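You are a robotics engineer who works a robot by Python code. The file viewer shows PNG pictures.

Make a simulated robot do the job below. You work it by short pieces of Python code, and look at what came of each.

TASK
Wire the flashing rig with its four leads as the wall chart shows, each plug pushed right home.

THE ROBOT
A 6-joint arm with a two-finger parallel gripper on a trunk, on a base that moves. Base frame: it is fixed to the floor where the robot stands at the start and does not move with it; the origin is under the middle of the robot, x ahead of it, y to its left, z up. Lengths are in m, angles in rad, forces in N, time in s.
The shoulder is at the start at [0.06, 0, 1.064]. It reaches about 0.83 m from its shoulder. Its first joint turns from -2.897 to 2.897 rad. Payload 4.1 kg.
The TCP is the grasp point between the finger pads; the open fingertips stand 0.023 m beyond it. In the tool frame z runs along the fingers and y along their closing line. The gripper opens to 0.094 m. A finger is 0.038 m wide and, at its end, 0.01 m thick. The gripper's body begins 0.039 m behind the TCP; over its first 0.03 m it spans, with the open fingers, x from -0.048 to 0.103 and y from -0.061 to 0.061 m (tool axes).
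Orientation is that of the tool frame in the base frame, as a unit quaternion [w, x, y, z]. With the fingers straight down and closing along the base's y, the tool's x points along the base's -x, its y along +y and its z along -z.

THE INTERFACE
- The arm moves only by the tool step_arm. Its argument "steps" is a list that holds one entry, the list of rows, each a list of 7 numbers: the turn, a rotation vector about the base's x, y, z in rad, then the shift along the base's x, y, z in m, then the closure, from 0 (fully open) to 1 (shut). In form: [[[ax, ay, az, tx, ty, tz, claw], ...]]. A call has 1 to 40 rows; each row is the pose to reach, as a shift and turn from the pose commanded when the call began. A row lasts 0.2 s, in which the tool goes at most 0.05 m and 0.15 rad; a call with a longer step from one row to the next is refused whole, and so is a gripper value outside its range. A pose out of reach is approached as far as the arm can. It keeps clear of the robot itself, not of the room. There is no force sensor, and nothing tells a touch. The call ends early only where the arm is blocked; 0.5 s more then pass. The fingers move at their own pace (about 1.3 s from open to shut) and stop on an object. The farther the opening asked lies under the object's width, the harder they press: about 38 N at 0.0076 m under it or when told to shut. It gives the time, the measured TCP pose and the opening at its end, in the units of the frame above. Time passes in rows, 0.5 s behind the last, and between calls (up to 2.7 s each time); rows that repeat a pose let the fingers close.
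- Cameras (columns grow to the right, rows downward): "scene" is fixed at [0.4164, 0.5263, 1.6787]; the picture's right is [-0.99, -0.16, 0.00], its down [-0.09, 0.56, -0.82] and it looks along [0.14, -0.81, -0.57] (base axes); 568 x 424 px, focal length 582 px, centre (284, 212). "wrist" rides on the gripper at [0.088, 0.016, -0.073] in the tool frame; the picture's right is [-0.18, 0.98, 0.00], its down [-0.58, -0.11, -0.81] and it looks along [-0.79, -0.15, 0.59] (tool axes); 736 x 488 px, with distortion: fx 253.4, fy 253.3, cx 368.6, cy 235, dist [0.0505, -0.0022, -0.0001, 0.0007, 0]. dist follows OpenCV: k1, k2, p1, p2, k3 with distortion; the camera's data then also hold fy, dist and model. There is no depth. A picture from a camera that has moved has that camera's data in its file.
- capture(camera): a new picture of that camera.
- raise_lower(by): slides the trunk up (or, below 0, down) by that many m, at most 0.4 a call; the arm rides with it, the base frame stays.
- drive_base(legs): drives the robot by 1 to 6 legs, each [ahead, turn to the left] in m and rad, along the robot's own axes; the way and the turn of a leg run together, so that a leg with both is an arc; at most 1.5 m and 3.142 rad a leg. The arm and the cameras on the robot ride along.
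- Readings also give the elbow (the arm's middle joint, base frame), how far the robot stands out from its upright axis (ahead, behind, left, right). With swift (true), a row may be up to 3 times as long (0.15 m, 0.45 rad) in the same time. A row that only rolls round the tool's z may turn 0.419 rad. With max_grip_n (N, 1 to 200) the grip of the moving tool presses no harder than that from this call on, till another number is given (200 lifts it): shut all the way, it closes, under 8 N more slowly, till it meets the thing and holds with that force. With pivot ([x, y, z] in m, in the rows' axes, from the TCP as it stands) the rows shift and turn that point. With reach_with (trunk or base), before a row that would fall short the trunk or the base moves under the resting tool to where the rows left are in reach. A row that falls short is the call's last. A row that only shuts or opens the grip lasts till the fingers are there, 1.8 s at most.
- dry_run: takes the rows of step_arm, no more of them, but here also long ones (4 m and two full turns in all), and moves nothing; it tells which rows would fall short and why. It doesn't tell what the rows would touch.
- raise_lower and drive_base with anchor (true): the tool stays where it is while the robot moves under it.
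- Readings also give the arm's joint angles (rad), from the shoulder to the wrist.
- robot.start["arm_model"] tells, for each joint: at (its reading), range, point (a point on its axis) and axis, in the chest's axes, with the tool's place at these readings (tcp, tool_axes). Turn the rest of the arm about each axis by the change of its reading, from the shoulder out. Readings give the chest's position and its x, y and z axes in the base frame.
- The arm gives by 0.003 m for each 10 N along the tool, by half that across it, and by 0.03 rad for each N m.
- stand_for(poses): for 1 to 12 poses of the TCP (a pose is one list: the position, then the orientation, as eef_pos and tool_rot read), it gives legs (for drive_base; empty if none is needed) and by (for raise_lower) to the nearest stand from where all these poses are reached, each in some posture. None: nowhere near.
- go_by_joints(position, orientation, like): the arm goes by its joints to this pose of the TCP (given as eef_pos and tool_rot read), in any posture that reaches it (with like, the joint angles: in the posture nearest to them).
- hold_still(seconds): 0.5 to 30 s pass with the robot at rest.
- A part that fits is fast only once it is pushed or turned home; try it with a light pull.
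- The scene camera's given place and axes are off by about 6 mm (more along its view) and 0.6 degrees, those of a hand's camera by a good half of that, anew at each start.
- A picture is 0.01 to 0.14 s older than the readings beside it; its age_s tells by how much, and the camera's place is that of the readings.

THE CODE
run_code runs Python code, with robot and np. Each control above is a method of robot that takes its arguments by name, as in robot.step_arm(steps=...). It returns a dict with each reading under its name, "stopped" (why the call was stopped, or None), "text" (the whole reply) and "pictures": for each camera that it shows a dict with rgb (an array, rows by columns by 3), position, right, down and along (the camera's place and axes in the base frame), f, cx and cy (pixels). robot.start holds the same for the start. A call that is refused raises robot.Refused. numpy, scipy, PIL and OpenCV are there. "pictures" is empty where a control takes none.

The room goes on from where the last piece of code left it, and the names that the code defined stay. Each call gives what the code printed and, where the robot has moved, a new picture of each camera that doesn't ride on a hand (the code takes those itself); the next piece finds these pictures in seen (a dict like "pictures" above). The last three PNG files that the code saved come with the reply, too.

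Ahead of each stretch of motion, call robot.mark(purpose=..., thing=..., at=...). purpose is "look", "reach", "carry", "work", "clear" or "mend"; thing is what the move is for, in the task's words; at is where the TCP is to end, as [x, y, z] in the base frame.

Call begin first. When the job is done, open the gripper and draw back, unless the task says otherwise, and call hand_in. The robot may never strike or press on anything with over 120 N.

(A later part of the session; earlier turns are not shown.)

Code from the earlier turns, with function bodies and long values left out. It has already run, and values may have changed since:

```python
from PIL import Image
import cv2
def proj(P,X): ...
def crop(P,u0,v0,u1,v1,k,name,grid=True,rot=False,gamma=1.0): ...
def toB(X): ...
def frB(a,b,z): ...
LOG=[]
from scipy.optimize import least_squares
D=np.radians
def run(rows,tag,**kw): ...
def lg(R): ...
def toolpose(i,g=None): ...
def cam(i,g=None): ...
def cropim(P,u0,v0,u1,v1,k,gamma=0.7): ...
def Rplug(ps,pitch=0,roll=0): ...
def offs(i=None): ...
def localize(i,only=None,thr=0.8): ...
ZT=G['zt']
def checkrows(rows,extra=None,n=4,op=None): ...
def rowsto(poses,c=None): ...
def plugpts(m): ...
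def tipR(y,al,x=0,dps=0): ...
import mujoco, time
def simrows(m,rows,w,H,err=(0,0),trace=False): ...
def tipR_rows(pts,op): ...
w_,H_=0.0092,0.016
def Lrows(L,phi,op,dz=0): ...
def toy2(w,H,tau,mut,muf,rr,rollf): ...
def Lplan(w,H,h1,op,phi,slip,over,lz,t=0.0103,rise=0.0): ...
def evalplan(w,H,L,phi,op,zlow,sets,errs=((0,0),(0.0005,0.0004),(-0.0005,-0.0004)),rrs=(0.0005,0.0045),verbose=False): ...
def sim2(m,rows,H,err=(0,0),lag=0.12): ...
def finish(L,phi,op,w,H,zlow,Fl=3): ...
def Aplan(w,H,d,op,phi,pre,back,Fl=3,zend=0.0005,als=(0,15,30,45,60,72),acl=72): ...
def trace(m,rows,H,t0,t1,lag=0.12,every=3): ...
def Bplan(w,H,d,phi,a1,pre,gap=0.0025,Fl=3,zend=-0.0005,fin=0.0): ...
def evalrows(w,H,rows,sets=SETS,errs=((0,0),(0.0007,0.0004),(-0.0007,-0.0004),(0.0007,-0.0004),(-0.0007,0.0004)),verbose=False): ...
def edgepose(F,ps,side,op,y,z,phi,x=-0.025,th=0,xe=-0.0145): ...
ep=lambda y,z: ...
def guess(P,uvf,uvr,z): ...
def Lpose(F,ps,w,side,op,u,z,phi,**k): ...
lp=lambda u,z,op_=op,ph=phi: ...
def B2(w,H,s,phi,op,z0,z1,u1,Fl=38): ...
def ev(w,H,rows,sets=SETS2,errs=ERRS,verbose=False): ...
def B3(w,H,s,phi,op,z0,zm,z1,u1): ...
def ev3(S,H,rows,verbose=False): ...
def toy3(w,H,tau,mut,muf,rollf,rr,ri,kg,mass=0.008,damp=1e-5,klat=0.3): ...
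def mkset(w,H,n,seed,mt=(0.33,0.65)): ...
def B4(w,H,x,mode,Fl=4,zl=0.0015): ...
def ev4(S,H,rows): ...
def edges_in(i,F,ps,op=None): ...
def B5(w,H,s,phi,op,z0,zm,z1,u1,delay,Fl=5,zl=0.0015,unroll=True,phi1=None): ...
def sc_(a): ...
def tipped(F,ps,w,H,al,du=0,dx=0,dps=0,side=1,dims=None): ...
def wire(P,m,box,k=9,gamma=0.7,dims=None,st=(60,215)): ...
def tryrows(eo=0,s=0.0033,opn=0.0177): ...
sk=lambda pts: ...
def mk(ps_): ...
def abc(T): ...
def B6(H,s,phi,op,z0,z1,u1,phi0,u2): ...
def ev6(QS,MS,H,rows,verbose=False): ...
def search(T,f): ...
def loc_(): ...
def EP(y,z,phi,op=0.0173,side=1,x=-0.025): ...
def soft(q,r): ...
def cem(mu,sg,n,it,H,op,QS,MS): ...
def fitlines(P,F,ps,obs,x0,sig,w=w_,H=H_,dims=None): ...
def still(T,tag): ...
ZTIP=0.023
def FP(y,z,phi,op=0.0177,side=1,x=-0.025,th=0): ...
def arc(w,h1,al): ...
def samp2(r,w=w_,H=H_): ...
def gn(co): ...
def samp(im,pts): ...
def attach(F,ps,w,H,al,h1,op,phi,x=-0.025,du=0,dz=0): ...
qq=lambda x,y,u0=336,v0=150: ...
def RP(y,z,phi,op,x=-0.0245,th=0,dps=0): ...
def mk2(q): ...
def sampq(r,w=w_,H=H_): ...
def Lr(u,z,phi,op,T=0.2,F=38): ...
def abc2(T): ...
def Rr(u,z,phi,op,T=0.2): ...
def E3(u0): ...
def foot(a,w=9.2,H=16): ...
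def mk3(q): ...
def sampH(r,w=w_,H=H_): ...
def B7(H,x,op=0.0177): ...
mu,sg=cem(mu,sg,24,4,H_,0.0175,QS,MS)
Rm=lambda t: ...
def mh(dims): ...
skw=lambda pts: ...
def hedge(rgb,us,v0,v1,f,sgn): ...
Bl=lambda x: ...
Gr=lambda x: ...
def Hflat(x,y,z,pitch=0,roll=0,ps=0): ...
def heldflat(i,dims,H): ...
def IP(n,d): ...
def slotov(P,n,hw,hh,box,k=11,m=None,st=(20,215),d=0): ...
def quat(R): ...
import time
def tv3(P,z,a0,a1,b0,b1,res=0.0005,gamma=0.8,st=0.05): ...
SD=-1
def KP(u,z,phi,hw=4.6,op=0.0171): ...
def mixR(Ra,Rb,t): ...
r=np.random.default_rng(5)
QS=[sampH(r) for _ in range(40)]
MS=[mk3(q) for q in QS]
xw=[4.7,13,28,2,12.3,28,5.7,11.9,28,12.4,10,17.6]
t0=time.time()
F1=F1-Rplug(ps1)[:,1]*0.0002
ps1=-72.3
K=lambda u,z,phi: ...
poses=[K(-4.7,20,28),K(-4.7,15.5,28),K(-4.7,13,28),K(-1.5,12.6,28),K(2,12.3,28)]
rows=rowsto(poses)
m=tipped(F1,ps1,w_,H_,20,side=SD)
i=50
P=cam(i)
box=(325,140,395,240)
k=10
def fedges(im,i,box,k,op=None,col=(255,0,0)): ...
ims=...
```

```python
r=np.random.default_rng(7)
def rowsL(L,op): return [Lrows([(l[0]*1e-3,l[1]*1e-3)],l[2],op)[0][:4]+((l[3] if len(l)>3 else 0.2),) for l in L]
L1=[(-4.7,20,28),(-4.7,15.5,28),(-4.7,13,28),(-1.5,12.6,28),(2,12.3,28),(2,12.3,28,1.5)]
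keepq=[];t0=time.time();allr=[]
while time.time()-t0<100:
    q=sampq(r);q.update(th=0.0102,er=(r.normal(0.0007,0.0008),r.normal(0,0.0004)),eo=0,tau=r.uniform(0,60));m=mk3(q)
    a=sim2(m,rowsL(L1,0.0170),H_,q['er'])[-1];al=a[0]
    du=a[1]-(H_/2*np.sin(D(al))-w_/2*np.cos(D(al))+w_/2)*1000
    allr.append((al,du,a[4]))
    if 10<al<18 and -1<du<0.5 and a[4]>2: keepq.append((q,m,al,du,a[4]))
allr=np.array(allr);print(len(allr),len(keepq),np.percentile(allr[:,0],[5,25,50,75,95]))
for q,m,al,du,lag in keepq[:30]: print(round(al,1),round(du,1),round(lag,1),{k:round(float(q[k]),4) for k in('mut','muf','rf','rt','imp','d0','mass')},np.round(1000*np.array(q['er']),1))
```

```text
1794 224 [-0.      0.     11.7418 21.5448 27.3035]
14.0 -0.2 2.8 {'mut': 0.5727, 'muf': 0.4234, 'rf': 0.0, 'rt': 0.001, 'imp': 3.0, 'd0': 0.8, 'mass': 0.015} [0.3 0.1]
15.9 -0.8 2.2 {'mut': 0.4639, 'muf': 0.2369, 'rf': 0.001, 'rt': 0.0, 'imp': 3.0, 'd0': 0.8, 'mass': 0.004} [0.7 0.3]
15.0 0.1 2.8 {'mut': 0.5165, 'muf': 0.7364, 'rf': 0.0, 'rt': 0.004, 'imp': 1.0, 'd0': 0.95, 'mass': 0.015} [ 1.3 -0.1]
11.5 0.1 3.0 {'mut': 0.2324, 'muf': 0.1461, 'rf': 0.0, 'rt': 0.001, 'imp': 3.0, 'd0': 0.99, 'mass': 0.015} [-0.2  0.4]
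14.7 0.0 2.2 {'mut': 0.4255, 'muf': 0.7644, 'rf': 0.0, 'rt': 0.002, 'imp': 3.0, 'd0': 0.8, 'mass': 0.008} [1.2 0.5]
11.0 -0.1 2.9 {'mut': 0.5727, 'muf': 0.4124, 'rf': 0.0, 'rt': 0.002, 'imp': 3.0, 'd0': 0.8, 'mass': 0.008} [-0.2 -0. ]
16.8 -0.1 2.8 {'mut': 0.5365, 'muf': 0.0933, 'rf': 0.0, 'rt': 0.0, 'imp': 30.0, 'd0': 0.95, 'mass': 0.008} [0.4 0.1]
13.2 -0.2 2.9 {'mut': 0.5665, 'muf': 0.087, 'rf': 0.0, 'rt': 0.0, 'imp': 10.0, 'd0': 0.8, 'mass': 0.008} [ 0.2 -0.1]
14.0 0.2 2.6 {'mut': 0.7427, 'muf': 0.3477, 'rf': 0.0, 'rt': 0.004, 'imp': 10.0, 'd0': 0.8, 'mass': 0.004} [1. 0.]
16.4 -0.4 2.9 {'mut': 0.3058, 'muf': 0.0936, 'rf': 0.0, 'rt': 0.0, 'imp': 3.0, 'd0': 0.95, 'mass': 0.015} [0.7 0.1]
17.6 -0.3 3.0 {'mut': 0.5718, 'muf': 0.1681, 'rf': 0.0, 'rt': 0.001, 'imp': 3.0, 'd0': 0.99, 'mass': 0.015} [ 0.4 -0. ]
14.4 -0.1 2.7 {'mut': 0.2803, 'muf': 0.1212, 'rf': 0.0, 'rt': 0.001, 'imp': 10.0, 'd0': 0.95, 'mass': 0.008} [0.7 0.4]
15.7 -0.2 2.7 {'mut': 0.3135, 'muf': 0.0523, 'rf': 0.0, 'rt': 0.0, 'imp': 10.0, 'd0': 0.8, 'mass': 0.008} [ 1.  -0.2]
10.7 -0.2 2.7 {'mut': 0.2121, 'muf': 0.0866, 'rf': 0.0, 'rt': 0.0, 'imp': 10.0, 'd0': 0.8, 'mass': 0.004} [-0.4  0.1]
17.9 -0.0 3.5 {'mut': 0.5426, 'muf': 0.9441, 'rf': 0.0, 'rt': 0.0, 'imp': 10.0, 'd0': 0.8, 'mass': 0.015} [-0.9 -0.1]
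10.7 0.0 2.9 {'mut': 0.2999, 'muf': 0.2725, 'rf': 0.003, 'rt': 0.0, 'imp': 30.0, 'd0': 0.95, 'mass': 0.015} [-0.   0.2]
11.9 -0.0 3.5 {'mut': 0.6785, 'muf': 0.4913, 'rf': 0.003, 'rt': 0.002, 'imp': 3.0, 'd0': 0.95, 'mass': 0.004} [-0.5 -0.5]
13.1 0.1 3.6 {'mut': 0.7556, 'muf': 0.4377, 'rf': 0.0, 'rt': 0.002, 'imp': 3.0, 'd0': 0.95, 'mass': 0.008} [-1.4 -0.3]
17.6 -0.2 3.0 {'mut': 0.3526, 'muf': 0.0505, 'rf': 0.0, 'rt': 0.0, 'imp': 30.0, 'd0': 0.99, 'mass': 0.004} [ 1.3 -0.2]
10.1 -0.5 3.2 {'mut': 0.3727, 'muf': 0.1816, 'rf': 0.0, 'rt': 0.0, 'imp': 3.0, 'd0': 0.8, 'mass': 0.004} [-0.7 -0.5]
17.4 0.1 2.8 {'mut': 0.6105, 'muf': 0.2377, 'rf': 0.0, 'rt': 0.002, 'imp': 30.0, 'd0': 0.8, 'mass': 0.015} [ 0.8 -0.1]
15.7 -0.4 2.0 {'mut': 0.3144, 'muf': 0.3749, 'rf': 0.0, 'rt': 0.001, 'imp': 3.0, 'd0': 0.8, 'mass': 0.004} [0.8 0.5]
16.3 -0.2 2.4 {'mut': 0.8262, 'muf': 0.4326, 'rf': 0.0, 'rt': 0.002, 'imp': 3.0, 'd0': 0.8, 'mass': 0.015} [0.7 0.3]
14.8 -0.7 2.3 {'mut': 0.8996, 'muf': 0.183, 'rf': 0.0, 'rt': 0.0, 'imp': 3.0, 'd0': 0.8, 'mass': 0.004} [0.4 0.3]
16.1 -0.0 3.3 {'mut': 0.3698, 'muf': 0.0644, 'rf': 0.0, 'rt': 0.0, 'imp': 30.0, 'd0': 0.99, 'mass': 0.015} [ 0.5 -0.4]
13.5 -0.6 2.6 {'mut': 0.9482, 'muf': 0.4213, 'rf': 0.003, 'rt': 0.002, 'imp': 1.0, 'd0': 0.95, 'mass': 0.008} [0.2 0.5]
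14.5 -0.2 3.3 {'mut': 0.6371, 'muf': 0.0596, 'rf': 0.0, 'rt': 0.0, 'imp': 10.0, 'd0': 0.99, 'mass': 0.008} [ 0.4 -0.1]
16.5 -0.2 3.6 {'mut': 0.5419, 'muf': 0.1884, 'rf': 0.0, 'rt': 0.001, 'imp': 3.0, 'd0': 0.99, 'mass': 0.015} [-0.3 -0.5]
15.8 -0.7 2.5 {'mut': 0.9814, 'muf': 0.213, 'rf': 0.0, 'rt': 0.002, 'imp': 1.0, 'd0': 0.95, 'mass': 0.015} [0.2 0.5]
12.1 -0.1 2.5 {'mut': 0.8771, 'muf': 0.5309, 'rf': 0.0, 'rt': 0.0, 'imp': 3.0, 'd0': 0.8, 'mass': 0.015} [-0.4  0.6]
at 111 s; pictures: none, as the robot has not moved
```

```python
def ev7(KQ,L1,L2,op,H,verbose=False):
    out=[]
    for q,m,*_ in KQ:
        rows=rowsL(L1+L2+[L2[-1][:3]+(0.6,)],op);r_=rows[-1];rows+=[(r_[0],r_[1],r_[2],0.005,0.3,10),(r_[0],r_[1]+0.02,r_[2],0.005,0.1,10),(r_[0],r_[1]+0.02,r_[2],0.005,0.02,10)]
        a=sim2(m,rows,H,q['er']);rel=a[-3,0]+a[-3,6];good=rel>62 and a[-3,5]>1000*H-1.5;out.append(good)
        if verbose: print(int(good),{k:round(float(q[k]),3) for k in('mut','muf','rf','rt','imp')},np.round(a[len(L1)-2:,0]).astype(int).tolist(),np.round(a[len(L1)-2:-3,4],1).tolist())
    return np.array(out)
L2=[(5.7,11.9,28),(8.4,11.1,25),(11,10.3,21),(12.4,10,17.6)]
KQ=keepq[:40];t0=time.time();g=ev7(KQ,L1,L2,0.017,H_,True);print(g.mean(),time.time()-t0)
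```

```text
0 {'mut': 0.573, 'muf': 0.423, 'rf': 0.0, 'rt': 0.001, 'imp': 3.0} [14, 19, 31, 36, 0, 0, -17, -18, -18] [2.8, 2.7, 1.9, 1.9, 0.1, -0.0]
0 {'mut': 0.464, 'muf': 0.237, 'rf': 0.001, 'rt': 0.0, 'imp': 3.0} [16, 2, 0, 0, 0, 0, -18, -18, -18] [2.2, 0.7, 0.1, 0.1, -0.0, 0.0]
0 {'mut': 0.516, 'muf': 0.736, 'rf': 0.0, 'rt': 0.004, 'imp': 1.0} [15, 0, 0, 0, 0, 0, -5, -18, -18] [2.8, 0.6, 0.7, 0.2, -0.0, -0.0]
0 {'mut': 0.232, 'muf': 0.146, 'rf': 0.0, 'rt': 0.001, 'imp': 3.0} [11, 19, 0, 0, 0, 0, -18, -18, -18] [3.0, 2.8, 0.2, 0.1, -0.0, -0.0]
0 {'mut': 0.426, 'muf': 0.764, 'rf': 0.0, 'rt': 0.002, 'imp': 3.0} [15, 0, 0, 0, 0, 0, -5, -17, -17] [2.2, 0.7, 0.1, 0.1, -0.0, -0.0]
0 {'mut': 0.573, 'muf': 0.412, 'rf': 0.0, 'rt': 0.002, 'imp': 3.0} [11, 15, 0, 0, 0, 0, -18, -18, -18] [2.9, 2.9, 0.5, 0.1, -0.0, -0.0]
0 {'mut': 0.537, 'muf': 0.093, 'rf': 0.0, 'rt': 0.0, 'imp': 30.0} [17, 23, 36, 36, 40, 42, 43, 41, 39] [2.8, 2.6, 1.9, 1.9, 1.8, 1.6]
0 {'mut': 0.567, 'muf': 0.087, 'rf': 0.0, 'rt': 0.0, 'imp': 10.0} [13, 19, 31, 38, 41, 44, 44, 42, 41] [2.9, 2.7, 2.1, 2.0, 1.9, 1.8]
0 {'mut': 0.743, 'muf': 0.348, 'rf': 0.0, 'rt': 0.004, 'imp': 10.0} [14, 8, 0, 0, 0, 0, -10, -18, -18] [2.6, 2.2, 0.4, 0.1, -0.0, 0.0]
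0 {'mut': 0.306, 'muf': 0.094, 'rf': 0.0, 'rt': 0.0, 'imp': 3.0} [16, 27, 0, 0, 0, 0, -18, -18, -18] [2.9, 2.2, 0.4, 0.1, -0.0, -0.0]
1 {'mut': 0.572, 'muf': 0.168, 'rf': 0.0, 'rt': 0.001, 'imp': 3.0} [18, 23, 36, 52, 55, 58, 72, 72, 72] [3.0, 2.9, 1.9, 0.3, 0.0, 0.0]
0 {'mut': 0.28, 'muf': 0.121, 'rf': 0.0, 'rt': 0.001, 'imp': 10.0} [14, 20, 0, 0, 0, 0, -18, -18, -18] [2.7, 1.6, 0.1, 0.1, -0.0, -0.0]
0 {'mut': 0.313, 'muf': 0.052, 'rf': 0.0, 'rt': 0.0, 'imp': 10.0} [16, 13, 0, 0, 0, 0, -18, -18, -18] [2.7, 1.5, 0.7, 0.2, -0.0, -0.0]
0 {'mut': 0.212, 'muf': 0.087, 'rf': 0.0, 'rt': 0.0, 'imp': 10.0} [11, 24, 0, 0, 0, 0, -18, -18, -18] [2.7, 1.7, 0.5, 0.1, -0.0, -0.0]
1 {'mut': 0.543, 'muf': 0.944, 'rf': 0.0, 'rt': 0.0, 'imp': 10.0} [18, 23, 35, 55, 58, 61, 62, 63, 63] [3.5, 3.4, 2.9, 0.6, -0.0, -0.0]
0 {'mut': 0.3, 'muf': 0.272, 'rf': 0.003, 'rt': 0.0, 'imp': 30.0} [11, 6, 0, 0, 0, 0, -4, -18, -18] [2.9, 2.4, 0.3, 0.1, -0.0, -0.0]
0 {'mut': 0.678, 'muf': 0.491, 'rf': 0.003, 'rt': 0.002, 'imp': 3.0} [12, 15, 25, 0, 0, 0, -6, -18, -18] [3.5, 3.6, 3.1, 0.5, -0.0, -0.0]
1 {'mut': 0.756, 'muf': 0.438, 'rf': 0.0, 'rt': 0.002, 'imp': 3.0} [13, 17, 29, 41, 56, 59, 63, 64, 64] [3.6, 3.6, 3.2, 2.2, 0.2, -0.0]
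0 {'mut': 0.353, 'muf': 0.05, 'rf': 0.0, 'rt': 0.0, 'imp': 30.0} [18, 24, 0, 0, 0, 0, -18, -18, -18] [3.0, 2.4, 0.6, 0.1, -0.0, -0.0]
0 {'mut': 0.373, 'muf': 0.182, 'rf': 0.0, 'rt': 0.0, 'imp': 3.0} [10, 17, 0, 0, 0, 0, -18, -18, -18] [3.2, 3.1, 1.1, 0.5, -0.0, 0.0]
1 {'mut': 0.611, 'muf': 0.238, 'rf': 0.0, 'rt': 0.002, 'imp': 30.0} [17, 23, 39, 57, 65, 70, 73, 73, 73] [2.8, 2.7, 1.5, 0.1, -0.0, -0.0]
0 {'mut': 0.314, 'muf': 0.375, 'rf': 0.0, 'rt': 0.001, 'imp': 3.0} [16, 8, 0, 0, 0, 0, -18, -18, -18] [2.0, 0.8, 0.1, 0.1, -0.0, -0.0]
0 {'mut': 0.826, 'muf': 0.433, 'rf': 0.0, 'rt': 0.002, 'imp': 3.0} [16, 21, 32, 29, 3, 0, -4, -18, -18] [2.4, 2.3, 1.5, 1.4, -0.0, 0.0]
0 {'mut': 0.9, 'muf': 0.183, 'rf': 0.0, 'rt': 0.0, 'imp': 3.0} [15, 21, 32, 37, 41, 45, 43, 41, 40] [2.3, 2.0, 1.3, 1.6, 1.5, 1.4]
0 {'mut': 0.37, 'muf': 0.064, 'rf': 0.0, 'rt': 0.0, 'imp': 30.0} [16, 22, 0, 0, 0, 0, -18, -18, -18] [3.3, 3.0, 0.8, 0.3, -0.0, -0.0]
0 {'mut': 0.948, 'muf': 0.421, 'rf': 0.003, 'rt': 0.002, 'imp': 1.0} [13, 18, 0, 0, 0, 0, -3, -18, -18] [2.6, 2.4, 0.1, 0.1, -0.0, 0.0]
0 {'mut': 0.637, 'muf': 0.06, 'rf': 0.0, 'rt': 0.0, 'imp': 10.0} [14, 21, 33, 38, 41, 44, 45, 42, 41] [3.3, 3.1, 2.3, 2.3, 2.2, 2.1]
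1 {'mut': 0.542, 'muf': 0.188, 'rf': 0.0, 'rt': 0.001, 'imp': 3.0} [16, 22, 36, 54, 58, 60, 72, 72, 72] [3.6, 3.5, 2.5, 0.4, -0.0, 0.0]
0 {'mut': 0.981, 'muf': 0.213, 'rf': 0.0, 'rt': 0.002, 'imp': 1.0} [16, 21, 32, 3, 0, 0, -16, -18, -18] [2.5, 2.3, 1.5, 1.0, -0.0, 0.0]
0 {'mut': 0.877, 'muf': 0.531, 'rf': 0.0, 'rt': 0.0, 'imp': 3.0} [12, 18, 29, 38, 41, 44, 43, 40, 40] [2.5, 2.4, 1.9, 1.4, 1.5, 1.3]
0 {'mut': 0.828, 'muf': 0.893, 'rf': 0.01, 'rt': 0.001, 'imp': 30.0} [13, 15, 7, 0, 0, 0, 0, 0, 0] [3.7, 3.8, 1.1, 0.5, 0.0, 0.0]
0 {'mut': 0.442, 'muf': 0.386, 'rf': 0.001, 'rt': 0.0, 'imp': 10.0} [17, 22, 33, 49, 61, 90, 90, 92, 90] [2.8, 2.7, 2.1, 0.5, -0.0, 0.0]
0 {'mut': 0.368, 'muf': 0.131, 'rf': 0.0, 'rt': 0.0, 'imp': 10.0} [17, 23, 35, 37, 41, 44, 42, 40, 39] [2.6, 2.4, 1.5, 1.7, 1.6, 1.5]
0 {'mut': 0.771, 'muf': 1.014, 'rf': 0.0, 'rt': 0.001, 'imp': 3.0} [11, 17, 28, 32, -6, 0, -5, -17, -17] [3.3, 3.2, 2.6, 1.8, 0.5, 0.0]
0 {'mut': 0.825, 'muf': 0.922, 'rf': 0.003, 'rt': 0.0, 'imp': 3.0} [16, 21, 32, 37, 40, 42, 43, 37, 32] [2.9, 2.7, 2.0, 2.1, 2.2, 1.9]
0 {'mut': 0.87, 'muf': 0.077, 'rf': 0.0, 'rt': 0.0, 'imp': 1.0} [16, 23, 35, 36, 40, 43, 43, 40, 39] [2.7, 2.5, 1.6, 1.9, 1.8, 1.7]
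0 {'mut': 0.69, 'muf': 0.194, 'rf': 0.0, 'rt': 0.002, 'imp': 3.0} [16, 21, 35, 14, 0, 0, -18, -18, -18] [2.7, 2.5, 1.6, 0.7, -0.0, 0.0]
0 {'mut': 0.753, 'muf': 1.354, 'rf': 0.01, 'rt': 0.001, 'imp': 10.0} [18, 20, 29, 32, 35, 37, 37, 37, 37] [3.0, 3.1, 1.9, 2.1, 2.0, 1.8]
0 {'mut': 0.237, 'muf': 0.106, 'rf': 0.0, 'rt': 0.001, 'imp': 10.0} [10, 22, 0, 0, 0, 0, -18, -18, -18] [3.1, 2.8, 0.2, 0.1, -0.0, -0.0]
0 {'mut': 0.917, 'muf': 0.43, 'rf': 0.003, 'rt': 0.001, 'imp': 30.0} [17, 20, 30, 0, 0, 0, -10, -18, -18] [3.4, 3.3, 2.5, 0.4, 0.0, 0.0]
0.125 4.414184808731079
at 111 s; pictures: none, as the robot has not moved
```

```python
c=robot.capture(camera='wrist');P2=dict(cam(50),rgb=c['pictures']['wrist']['rgb']);print({k:v for k,v in c.items() if k in('time_s','opening','eef_pos')},c['pictures']['wrist'].get('age_s'),LOG[50]['P'].get('age_s'))
box=(325,140,395,240)
acc=np.mean([robot.capture(camera='wrist')['pictures']['wrist']['rgb'].astype(float) for _ in range(6)],0)
P3=dict(P2,rgb=acc)
Image.fromarray(np.concatenate([wire(cam(50),None,box,k=10,st=(50,200),gamma=0.9),wire(P3,None,box,k=10,st=(50,200),gamma=0.9)],1)).save('a.png')
S=dict(cam('S'),rgb=LOG[50]['S']['rgb']);Image.fromarray(cropim(LOG[50]['S'],265,245,315,295,16,0.8)).save('b.png')
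```

```text
{} 0.033 0.033
at 111 s; pictures: a.png, b.png
```

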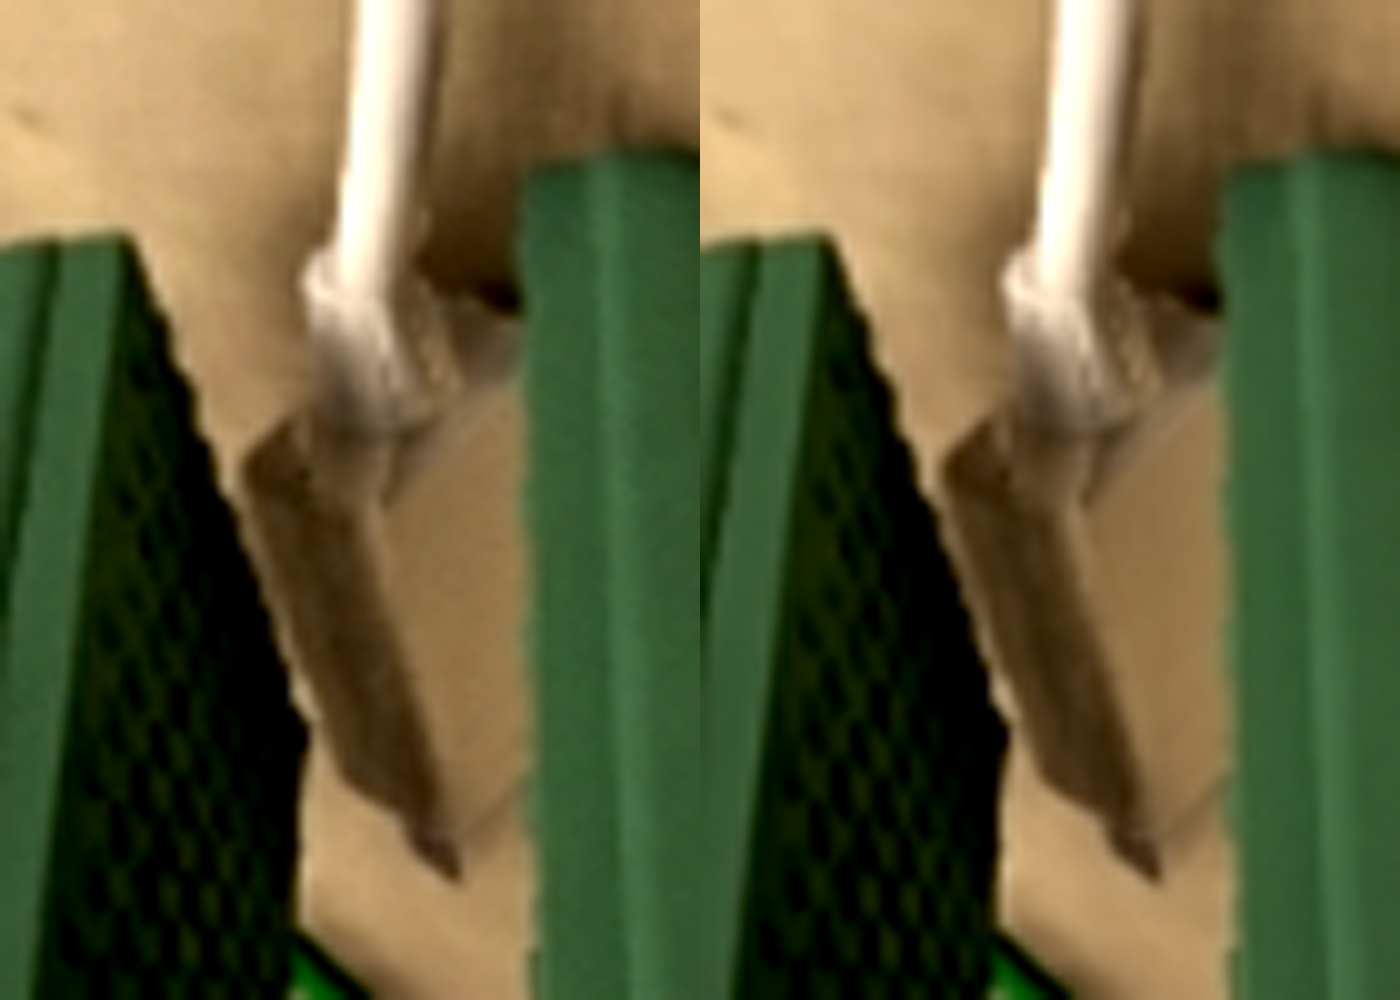

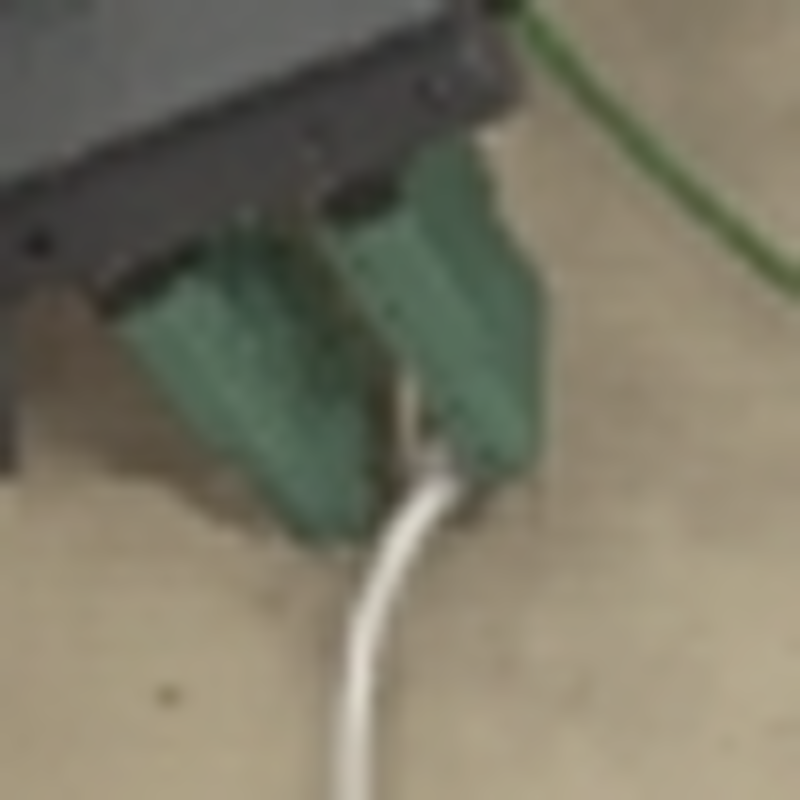

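```python
import os;print(os.cpu_count())
t0=time.time();KQ2=[]
for kq in keepq:
    q,m=kq[:2];ok=0
    for er in((0,0),(-0.0007,0),(0.0005,0.0002)):
        ok+=ev7([(dict(q,er=er),m)],L1,L2,0.0172,H_)[0]
    if ok: KQ2.append(kq+(ok,))
print(len(KQ2),time.time()-t0)
for q,m,al,du,lag,ok in KQ2: print(ok,round(al,1),round(du,1),round(lag,1),{k:round(float(q[k]),4) for k in('mut','muf','rf','rt','imp','d0','mass')},np.round(1000*np.array(q['er']),1))
print(ev7(KQ2,L1,L2,0.017,H_).mean())
```

```text
2
49 83.85973310470581
3 17.6 -0.3 3.0 {'mut': 0.5718, 'muf': 0.1681, 'rf': 0.0, 'rt': 0.001, 'imp': 3.0, 'd0': 0.99, 'mass': 0.015} [ 0.4 -0. ]
3 17.9 -0.0 3.5 {'mut': 0.5426, 'muf': 0.9441, 'rf': 0.0, 'rt': 0.0, 'imp': 10.0, 'd0': 0.8, 'mass': 0.015} [-0.9 -0.1]
3 13.1 0.1 3.6 {'mut': 0.7556, 'muf': 0.4377, 'rf': 0.0, 'rt': 0.002, 'imp': 3.0, 'd0': 0.95, 'mass': 0.008} [-1.4 -0.3]
3 17.4 0.1 2.8 {'mut': 0.6105, 'muf': 0.2377, 'rf': 0.0, 'rt': 0.002, 'imp': 30.0, 'd0': 0.8, 'mass': 0.015} [ 0.8 -0.1]
3 16.5 -0.2 3.6 {'mut': 0.5419, 'muf': 0.1884, 'rf': 0.0, 'rt': 0.001, 'imp': 3.0, 'd0': 0.99, 'mass': 0.015} [-0.3 -0.5]
1 12.1 -0.1 2.5 {'mut': 0.8771, 'muf': 0.5309, 'rf': 0.0, 'rt': 0.0, 'imp': 3.0, 'd0': 0.8, 'mass': 0.015} [-0.4  0.6]
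3 13.1 -0.0 3.0 {'mut': 0.9255, 'muf': 0.1161, 'rf': 0.0, 'rt': 0.0, 'imp': 30.0, 'd0': 0.8, 'mass': 0.008} [-0.4 -0. ]
3 16.5 -0.5 2.7 {'mut': 0.7731, 'muf': 0.1294, 'rf': 0.0, 'rt': 0.0, 'imp': 3.0, 'd0': 0.95, 'mass': 0.008} [0.1 0.1]
3 17.7 -0.3 2.4 {'mut': 0.7202, 'muf': 1.3599, 'rf': 0.001, 'rt': 0.0, 'imp': 3.0, 'd0': 0.8, 'mass': 0.015} [0.9 0.2]
3 17.7 -0.1 3.2 {'mut': 0.8783, 'muf': 0.2758, 'rf': 0.001, 'rt': 0.0, 'imp': 30.0, 'd0': 0.95, 'mass': 0.004} [-0.2 -0.2]
3 16.1 -0.1 2.9 {'mut': 0.6075, 'muf': 0.1492, 'rf': 0.0, 'rt': 0.0, 'imp': 30.0, 'd0': 0.8, 'mass': 0.004} [-0.3 -0.2]
2 16.6 -0.3 2.7 {'mut': 0.6368, 'muf': 0.0857, 'rf': 0.0, 'rt': 0.0, 'imp': 10.0, 'd0': 0.8, 'mass': 0.004} [ 0.9 -0.2]
2 14.0 -0.4 2.8 {'mut': 0.8902, 'muf': 1.3527, 'rf': 0.0, 'rt': 0.0, 'imp': 3.0, 'd0': 0.8, 'mass': 0.008} [ 0.2 -0. ]
2 14.3 -0.8 3.1 {'mut': 0.7194, 'muf': 0.0691, 'rf': 0.0, 'rt': 0.0, 'imp': 3.0, 'd0': 0.99, 'mass': 0.004} [-0.6 -0.2]
3 17.4 -0.1 3.0 {'mut': 0.7132, 'muf': 0.0789, 'rf': 0.0, 'rt': 0.0, 'imp': 30.0, 'd0': 0.99, 'mass': 0.004} [ 0.6 -0.1]
3 14.3 0.3 2.4 {'mut': 0.905, 'muf': 0.3543, 'rf': 0.0, 'rt': 0.004, 'imp': 30.0, 'd0': 0.8, 'mass': 0.008} [0.6 0.4]
1 13.4 -0.1 3.1 {'mut': 0.6215, 'muf': 0.0956, 'rf': 0.0, 'rt': 0.0, 'imp': 30.0, 'd0': 0.95, 'mass': 0.004} [-0.2  0. ]
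3 17.9 -0.3 2.3 {'mut': 0.9537, 'muf': 0.0582, 'rf': 0.0, 'rt': 0.0, 'imp': 10.0, 'd0': 0.8, 'mass': 0.004} [ 1.2 -0. ]
3 13.5 -0.2 2.7 {'mut': 0.9974, 'muf': 0.1793, 'rf': 0.0, 'rt': 0.0, 'imp': 10.0, 'd0': 0.8, 'mass': 0.004} [-0.6  0. ]
3 13.5 -0.2 2.4 {'mut': 0.9699, 'muf': 0.0788, 'rf': 0.0, 'rt': 0.0, 'imp': 10.0, 'd0': 0.8, 'mass': 0.004} [0.3 0.3]
3 16.6 -0.5 2.1 {'mut': 0.7457, 'muf': 0.768, 'rf': 0.001, 'rt': 0.0, 'imp': 3.0, 'd0': 0.8, 'mass': 0.008} [0.7 0.5]
3 14.7 -0.0 2.6 {'mut': 0.8462, 'muf': 0.1472, 'rf': 0.0, 'rt': 0.001, 'imp': 30.0, 'd0': 0.99, 'mass': 0.015} [0.3 0.6]
3 18.0 -0.1 3.2 {'mut': 0.7782, 'muf': 0.154, 'rf': 0.0, 'rt': 0.001, 'imp': 30.0, 'd0': 0.8, 'mass': 0.004} [ 1.  -0.7]
3 14.0 0.1 3.5 {'mut': 0.9879, 'muf': 0.3518, 'rf': 0.0, 'rt': 0.002, 'imp': 10.0, 'd0': 0.8, 'mass': 0.015} [-0.8 -0.4]
3 17.6 -0.2 3.0 {'mut': 0.6912, 'muf': 1.1387, 'rf': 0.0, 'rt': 0.0, 'imp': 10.0, 'd0': 0.8, 'mass': 0.004} [-0.6 -0.2]
3 16.2 -0.0 3.0 {'mut': 0.6607, 'muf': 0.1513, 'rf': 0.0, 'rt': 0.0, 'imp': 30.0, 'd0': 0.8, 'mass': 0.015} [-0.3 -0.1]
3 16.2 -0.2 2.7 {'mut': 0.8004, 'muf': 0.1415, 'rf': 0.0, 'rt': 0.0, 'imp': 3.0, 'd0': 0.99, 'mass': 0.015} [-0.1  0.8]
3 16.4 -0.3 3.0 {'mut': 0.6058, 'muf': 0.1343, 'rf': 0.0, 'rt': 0.0, 'imp': 10.0, 'd0': 0.8, 'mass': 0.004} [ 0.4 -0.4]
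3 16.7 -0.1 2.9 {'mut': 0.7466, 'muf': 0.3563, 'rf': 0.0, 'rt': 0.0, 'imp': 10.0, 'd0': 0.8, 'mass': 0.004} [-0.9  0. ]
3 17.7 -0.1 3.4 {'mut': 0.7461, 'muf': 0.1152, 'rf': 0.0, 'rt': 0.0, 'imp': 10.0, 'd0': 0.8, 'mass': 0.015} [ 0.5 -1. ]
1 16.0 -0.7 3.1 {'mut': 0.8284, 'muf': 0.6349, 'rf': 0.0, 'rt': 0.0, 'imp': 1.0, 'd0': 0.95, 'mass': 0.015} [-0.1  0. ]
3 16.7 -0.1 3.2 {'mut': 0.5623, 'muf': 0.2375, 'rf': 0.0, 'rt': 0.0, 'imp': 10.0, 'd0': 0.8, 'mass': 0.015} [-0.3 -0.1]
3 11.6 -0.4 2.2 {'mut': 0.9773, 'muf': 0.1012, 'rf': 0.0, 'rt': 0.0, 'imp': 3.0, 'd0': 0.8, 'mass': 0.008} [-0.1  0.6]
2 10.9 -0.1 3.1 {'mut': 0.7506, 'muf': 0.0508, 'rf': 0.0, 'rt': 0.0, 'imp': 10.0, 'd0': 0.95, 'mass': 0.015} [-0.4  0. ]
3 16.6 -0.1 2.5 {'mut': 0.9999, 'muf': 0.0863, 'rf': 0.0, 'rt': 0.0, 'imp': 30.0, 'd0': 0.99, 'mass': 0.004} [0.5 0.5]
3 17.0 -0.2 2.9 {'mut': 0.9097, 'muf': 0.1698, 'rf': 0.0, 'rt': 0.0, 'imp': 10.0, 'd0': 0.8, 'mass': 0.008} [ 0.1 -0.2]
3 13.8 -0.0 3.4 {'mut': 0.9166, 'muf': 0.2943, 'rf': 0.0, 'rt': 0.002, 'imp': 10.0, 'd0': 0.8, 'mass': 0.008} [-0.2 -0.6]
3 17.3 -0.3 3.6 {'mut': 0.5072, 'muf': 0.3923, 'rf': 0.0, 'rt': 0.001, 'imp': 1.0, 'd0': 0.99, 'mass': 0.004} [-0.7 -0.4]
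2 17.5 -0.5 2.2 {'mut': 0.9266, 'muf': 0.5645, 'rf': 0.0, 'rt': 0.001, 'imp': 3.0, 'd0': 0.8, 'mass': 0.008} [1.  0.3]
2 16.3 -0.5 2.4 {'mut': 0.7907, 'muf': 0.8074, 'rf': 0.0, 'rt': 0.001, 'imp': 3.0, 'd0': 0.8, 'mass': 0.008} [0.6 0.1]
3 14.5 -0.1 3.7 {'mut': 0.6482, 'muf': 0.2176, 'rf': 0.0, 'rt': 0.0, 'imp': 10.0, 'd0': 0.8, 'mass': 0.015} [-0.7 -0.6]
3 15.9 -0.3 2.8 {'mut': 0.9847, 'muf': 0.1386, 'rf': 0.0, 'rt': 0.0, 'imp': 10.0, 'd0': 0.8, 'mass': 0.004} [ 0.1 -0.3]
1 16.9 -0.3 2.5 {'mut': 0.6769, 'muf': 0.6439, 'rf': 0.0, 'rt': 0.0, 'imp': 3.0, 'd0': 0.8, 'mass': 0.015} [0.8 0.3]
3 15.4 0.4 3.4 {'mut': 0.8582, 'muf': 0.4258, 'rf': 0.0, 'rt': 0.004, 'imp': 30.0, 'd0': 0.8, 'mass': 0.015} [ 0.3 -0.4]
3 16.2 0.4 3.4 {'mut': 0.6402, 'muf': 0.4076, 'rf': 0.0, 'rt': 0.002, 'imp': 10.0, 'd0': 0.95, 'mass': 0.015} [-1.2  0.5]
2 15.8 -0.1 3.3 {'mut': 0.5971, 'muf': 0.5307, 'rf': 0.0, 'rt': 0.001, 'imp': 3.0, 'd0': 0.95, 'mass': 0.008} [-0.6  0.1]
3 16.1 0.3 3.8 {'mut': 0.3556, 'muf': 1.0768, 'rf': 0.0, 'rt': 0.001, 'imp': 1.0, 'd0': 0.99, 'mass': 0.008} [-0.8 -0.1]
3 14.6 -0.1 2.9 {'mut': 0.9848, 'muf': 0.0702, 'rf': 0.0, 'rt': 0.0, 'imp': 30.0, 'd0': 0.99, 'mass': 0.008} [0.2 0.2]
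3 16.9 -0.1 2.3 {'mut': 0.7062, 'muf': 0.0959, 'rf': 0.0, 'rt': 0.0, 'imp': 10.0, 'd0': 0.8, 'mass': 0.015} [0.9 0.4]
0.6122448979591837
at 111 s; pictures: none, as the robot has not moved
```

```python
import copy
def simto(m,st,rows,H,err,lag=0.12):
    f=lambda r:np.array([r[0]+err[0],r[1]+err[1],np.radians(r[2]),r[3]/2,r[3]/2])
    if st is None:
        d=mujoco.MjData(m);c=f(rows[0]);d.qpos[3:8]=c;d.ctrl[:]=c;y=c.copy();rows=rows[1:]
    else: d,c,y=copy.copy(st[0]),st[1].copy(),st[2].copy()
    out=[]
    for r_ in rows:
        c1=f(r_);n=int(r_[4]/0.01);Fm=r_[5] if len(r_)>5 else 38;m.actuator_forcerange[3:5]=[-Fm,38]
        for j in range(n):
            y+=(c+(c1-c)*(j+1)/n-y)*(0.01/lag);d.ctrl[:]=y;mujoco.mj_step(m,d,10)
        c=c1;out.append(np.r_[np.degrees(d.qpos[2]),1000*d.qpos[0],1000*(d.qpos[1]+H/2),1000*(d.qpos[3:5]-y[:2]),2000*d.qpos[6],np.degrees(d.qpos[5]),1000*d.qpos[4]])
    return np.array(out),(d,c,y)
ST=[(q,m,simto(m,None,rowsL(L1,0.017),H_,q['er'])[1]) for q,m,*_ in KQ2]
def ev8(ST,L2,op,H):
    out=[];fm=[]
    for q,m,st in ST:
        rows=rowsL(L2+[tuple(L2[-1][:3])+(0.3,)],op);r_=rows[-1];rows+=[(r_[0],r_[1],r_[2],0.005,0.25,10)]
        a=simto(m,st,rows,H,q['er'])[0];rel=a[-1,0]+a[-1,6];out.append(rel>62 and a[-1,5]>1000*H-1.5);fm.append(a[:,4].max())
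    return np.mean(out),np.mean(fm)
mu=np.array(L2,float).ravel();sg=np.tile([1.3,0.9,2.5],4);t0=time.time();print(ev8(ST,L2,0.017,H_),time.time()-t0)
def cem2(mu,sg,n,it,ST,op,H,T=130):
    t0=time.time()
    for k in range(it):
        X=mu+sg*r.normal(0,1,(n,len(mu)));X[0]=mu;X[:,2::3]=np.minimum(X[:,2::3],30)
        E=np.array([ev8(ST,[tuple(v) for v in x.reshape(-1,3)],op,H) for x in X]);S=E[:,0]-0.03*np.maximum(E[:,1]-4,0);j=np.argsort(-S)[:max(4,n//4)]
        mu=X[j].mean(0);sg=0.7*sg+0.3*X[j].std(0)*1.2;print(round(S[0],2),round(S.mean(),2),round(S.max(),2),np.round(mu,1))
        if time.time()-t0>T: break
    return mu,sg
mu,sg=cem2(mu,sg,20,6,ST,0.017,H_)
```

```text
(np.float64(0.6122448979591837), np.float64(2.9044232055155046)) 1.8381469249725342
0.61 0.57 0.94 [ 6.  11.  28.2  7.2 11.  25.9 10.8  9.2 20.9 12.5 10.2 15.6]
0.94 0.77 1.0 [ 5.5 11.2 27.8  6.6 10.1 28.5 11.2  8.6 19.6 12.2 10.1 16. ]
1.0 0.85 1.0 [ 5.3 11.2 27.3  7.   9.6 27.9 11.5  8.3 20.4 12.5  9.7 15.6]
at 111 s; pictures: none, as the robot has not moved
```

```python
oth=[kq for kq in keepq if not any(kq[0] is k2[0] for k2 in KQ2) and kq[0]['mut']>0.3 and kq[0]['rf']<0.002]
print(len(oth));STb=ST[::2]+[(q,m,simto(m,None,rowsL(L1,0.017),H_,q['er'])[1]) for q,m,*_ in oth[:20]]
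def clipx(X,op,dep=1.5):
    X=np.atleast_2d(X).copy();X[:,2::3]=np.minimum(X[:,2::3],np.degrees(np.arcsin(np.clip((X[:,1::3]+dep)/(1000*op+10.2),0,1))));return X
def cem2(mu,sg,n,it,ST,op,H,T=130,dep=1.5):
    t0=time.time()
    for k in range(it):
        X=mu+sg*r.normal(0,1,(n,len(mu)));X[0]=mu;X=clipx(X,op,dep)
        E=np.array([ev8(ST,[tuple(v) for v in x.reshape(-1,3)],op,H) for x in X]);S=E[:,0]-0.03*np.maximum(E[:,1]-4,0);j=np.argsort(-S)[:max(4,n//4)]
        mu=X[j].mean(0);sg=0.7*sg+0.3*X[j].std(0)*1.2;print(round(S[0],2),round(S.mean(),2),round(S.max(),2),np.round(mu,1))
        if time.time()-t0>T: break
    return mu,sg
mu_free=mu.copy();print(ev8(STb,L2,0.017,H_),ev8(STb,[tuple(v) for v in mu.reshape(-1,3)],0.017,H_))
mu,sg=cem2(mu,np.tile([1.2,0.8,2.0],4),20,6,STb,0.017,H_)
```

```text
120
(np.float64(0.35555555555555557), np.float64(2.7116872699540857)) (np.float64(0.6888888888888889), np.float64(3.0222422532554396))
0.62 0.58 0.67 [ 6.  11.1 26.   7.5  9.2 23.1 11.4  8.5 21.4 12.8  9.  15.9]
0.64 0.6 0.71 [ 6.8 11.1 26.9  7.1  8.9 21.7 11.   9.  21.7 12.9  8.5 16.8]
0.67 0.63 0.73 [ 7.2 11.1 26.6  6.9  8.5 21.1 11.1  8.5 19.7 13.5  8.3 17.2]
0.71 0.62 0.71 [ 7.4 10.8 26.6  7.1  8.2 20.7 11.2  8.  19.8 13.6  8.4 16.5]
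at 111 s; pictures: none, as the robot has not moved
```

```python
L2n=[(5.8,11.1,26.8),(7.2,9.0,22),(11.1,8.5,20),(12.8,8.9,16.5)]
print(ev8(ST,L2n,0.017,H_),ev8(STb,L2n,0.017,H_))
rows=rowsto([K(*l) for l in L2n]);checkrows(rows,op=0.0168)
e=run(rows,'tip w2 b');i=len(LOG)-1;localize(i);edges_in(i,F1,ps1)
P=cam(i);box=(325,140,395,240)
m=tipped(F1,ps1,w_,H_,73,du=-0.004,side=SD)
Image.fromarray(np.concatenate([wire(P,None,box,k=10,st=(50,235)),fedges(wire(P,m,box,k=10,st=(50,235)),i,box,10)],1)).save('a.png')
```

```text
(np.float64(1.0), np.float64(3.2718968720850765)) (np.float64(0.6666666666666666), np.float64(2.953190837288564))
clearance mm [(('fingers', 'bench'), -0.4), (('rail', 'dock'), 15.7), (('rail', 'bench'), 37.1), (('rail', 'flash'), 42.1)]
51 tip w2 b rows 4 t 112.2 stopped None cmd [ 0.636  -0.3716  0.83  ] err mm [-1.1 -1.6  0.1] rot mrad [-1.2 -1.1 -2.1] open 0.017 trunk [-0.492, 0.098]
loc 51 specks 10 ['DATA'] corr [ 0.1 -0.6  0.5 -0.7  0.4 -0.3] med px 0.12
left [array([-5.67, -1.89,  4.72]), array([-27.67,  -1.8 ,   4.75])]
right [array([ -5.73, -18.2 ,   9.52]), array([-27.73, -18.1 ,   9.55])]
at 112 s; pictures: scene, a.png
```

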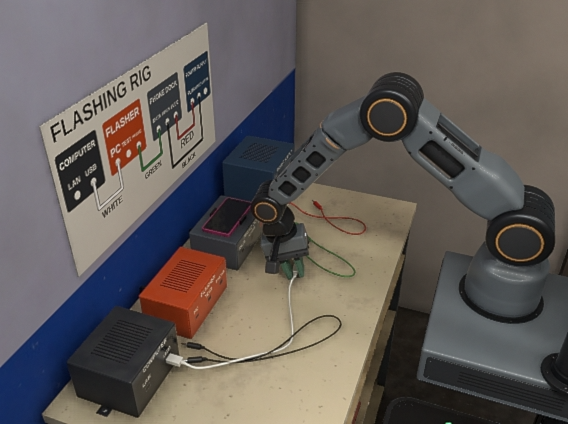

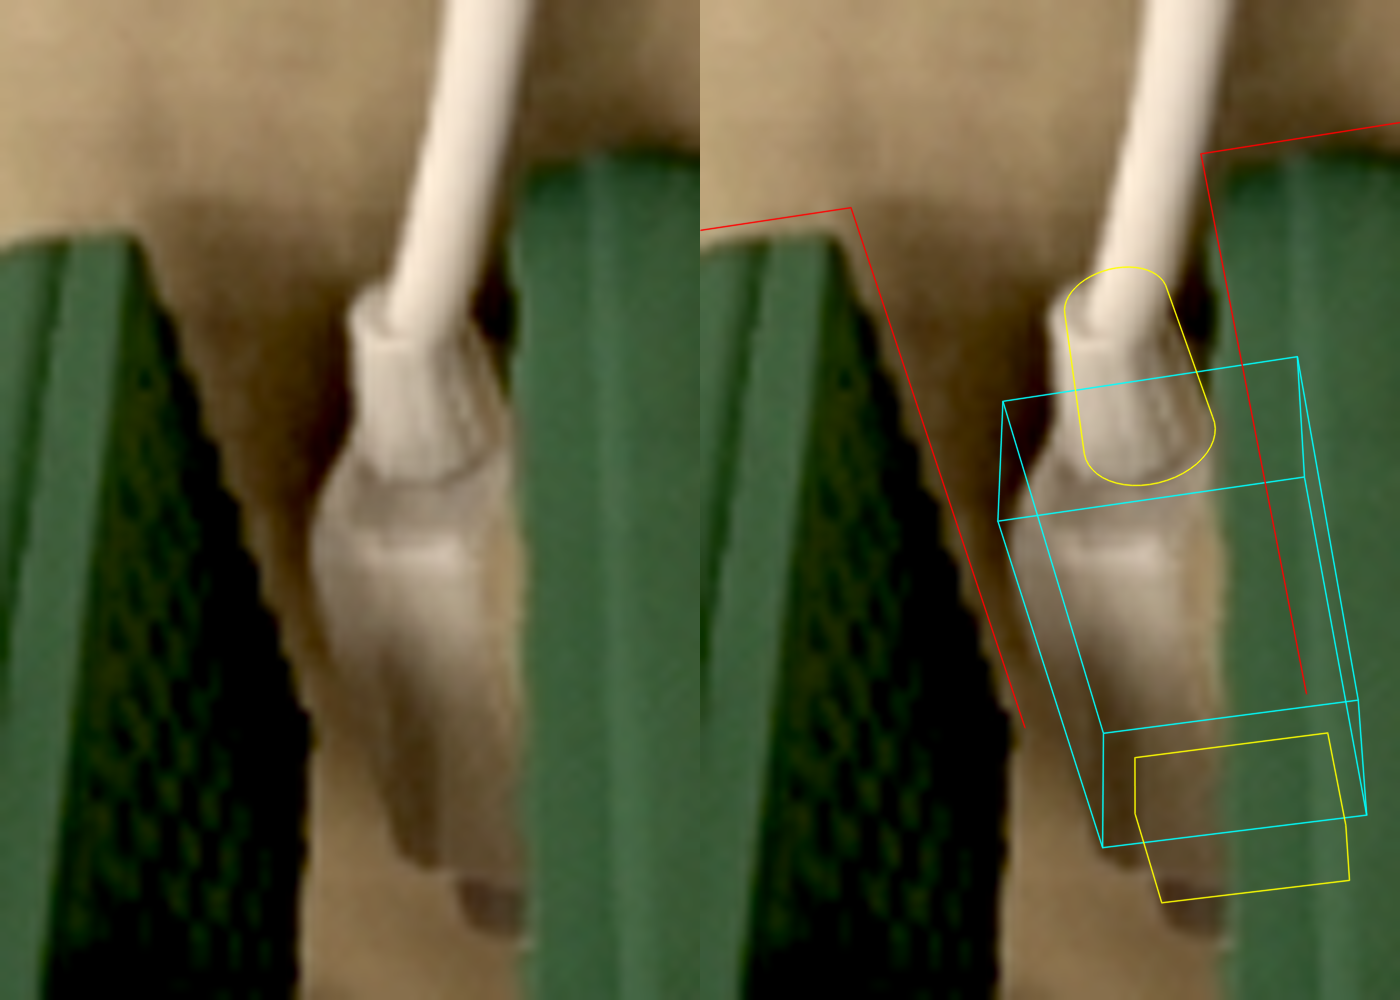

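```python
i=51;P=cam(i);box=(335,150,395,245);k=10
ims=[wire(P,None,box,k=k,st=(50,235))]+[fedges(wire(P,tipped(F1,ps1,w_,H_,al,du=du,dx=dx,side=SD),box,k=k,st=(50,235)),i,box,k) for al,du,dx in((0,0.0072,0.0),(-12,0.0087,0.0))]
Image.fromarray(np.concatenate(ims,1)).save('a.png')
Image.fromarray(cropim(LOG[51]['S'],265,245,315,295,16,0.8)).save('b.png')
```

```text
at 112 s; pictures: a.png, b.png
```

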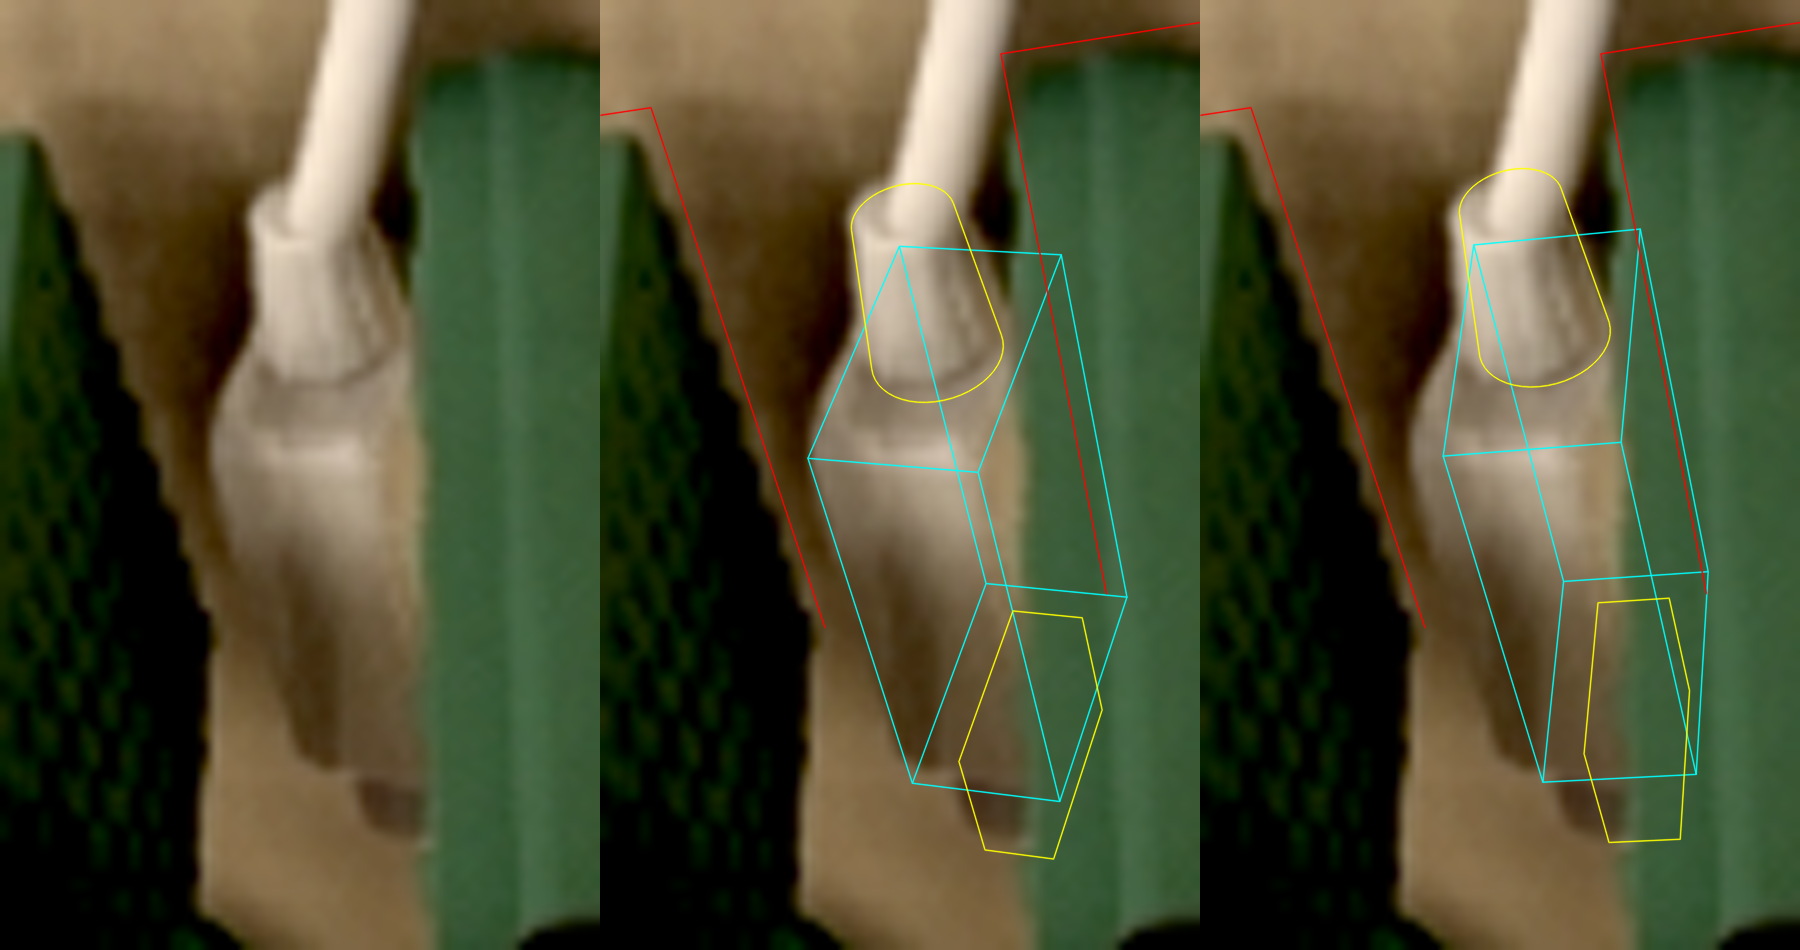

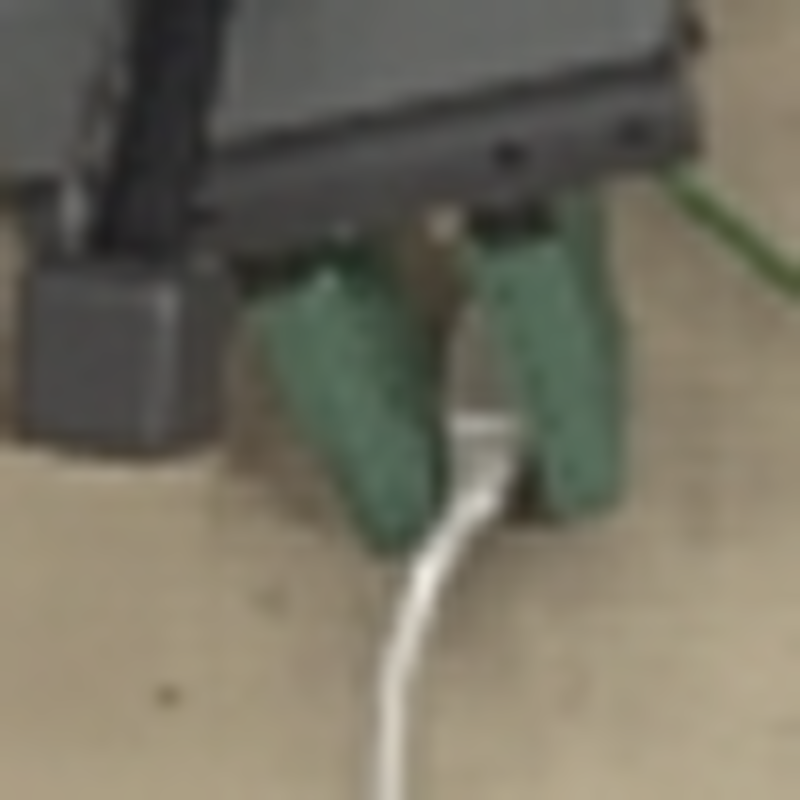

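```python
F2s,ps2s=F1.copy(),ps1
o33=offs(33);c=LOG[34]['cmd'];pt,Rt=c['p']+o33[0],o33[1]@c['R']
def f(x):
    p_,R=edgepose(frB(x[0],x[1],ZT),x[2],1,0.0171,0.0066,0.0123,28);return np.r_[1000*(p_-pt),100*lg(R@Rt.T)]
s_=least_squares(f,[toB(pt)[0],toB(pt)[1],0.]);print(s_.x,np.round(s_.fun,2));Fw1,psw1=frB(s_.x[0],s_.x[1],ZT),s_.x[2]
for j in(33,34,35): print(j);edges_in(j,Fw1,psw1)
box=(335,145,395,235);k=10
ims=[fedges(wire(cam(33),tipped(Fw1,psw1,w_,H_,0),box,k=k,st=(50,235)),33,box,k)]+[fedges(wire(cam(34),tipped(Fw1,psw1,w_,H_,al),box,k=k,st=(50,235)),34,box,k) for al in(12,22)]
Image.fromarray(np.concatenate(ims,1)).save('a.png')
Image.fromarray(np.concatenate([wire(cam(j),None,box,k=k,st=(50,215)) for j in(33,34,35)],1)).save('b.png')
```

```text
[ 0.7083 -0.2543 -7.0514] [ 0.    0.    0.    0.36 -0.24 -0.  ]
33
left [array([-5.74,  0.13, 19.51]), array([-27.74,   0.13,  19.54])]
right [array([ -5.75, -14.92,  11.59]), array([-27.75, -14.92,  11.62])]
34
left [array([-6.21,  5.84, 16.67]), array([-28.21,   5.86,  16.57])]
right [array([-6.19, -9.83,  8.24]), array([-28.19,  -9.82,   8.15])]
35
left [array([-5.9 , 16.52,  9.63]), array([-27.9 ,  16.57,   9.62])]
right [array([-5.93,  0.12,  4.46]), array([-27.93,   0.17,   4.45])]
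at 112 s; pictures: a.png, b.png
```

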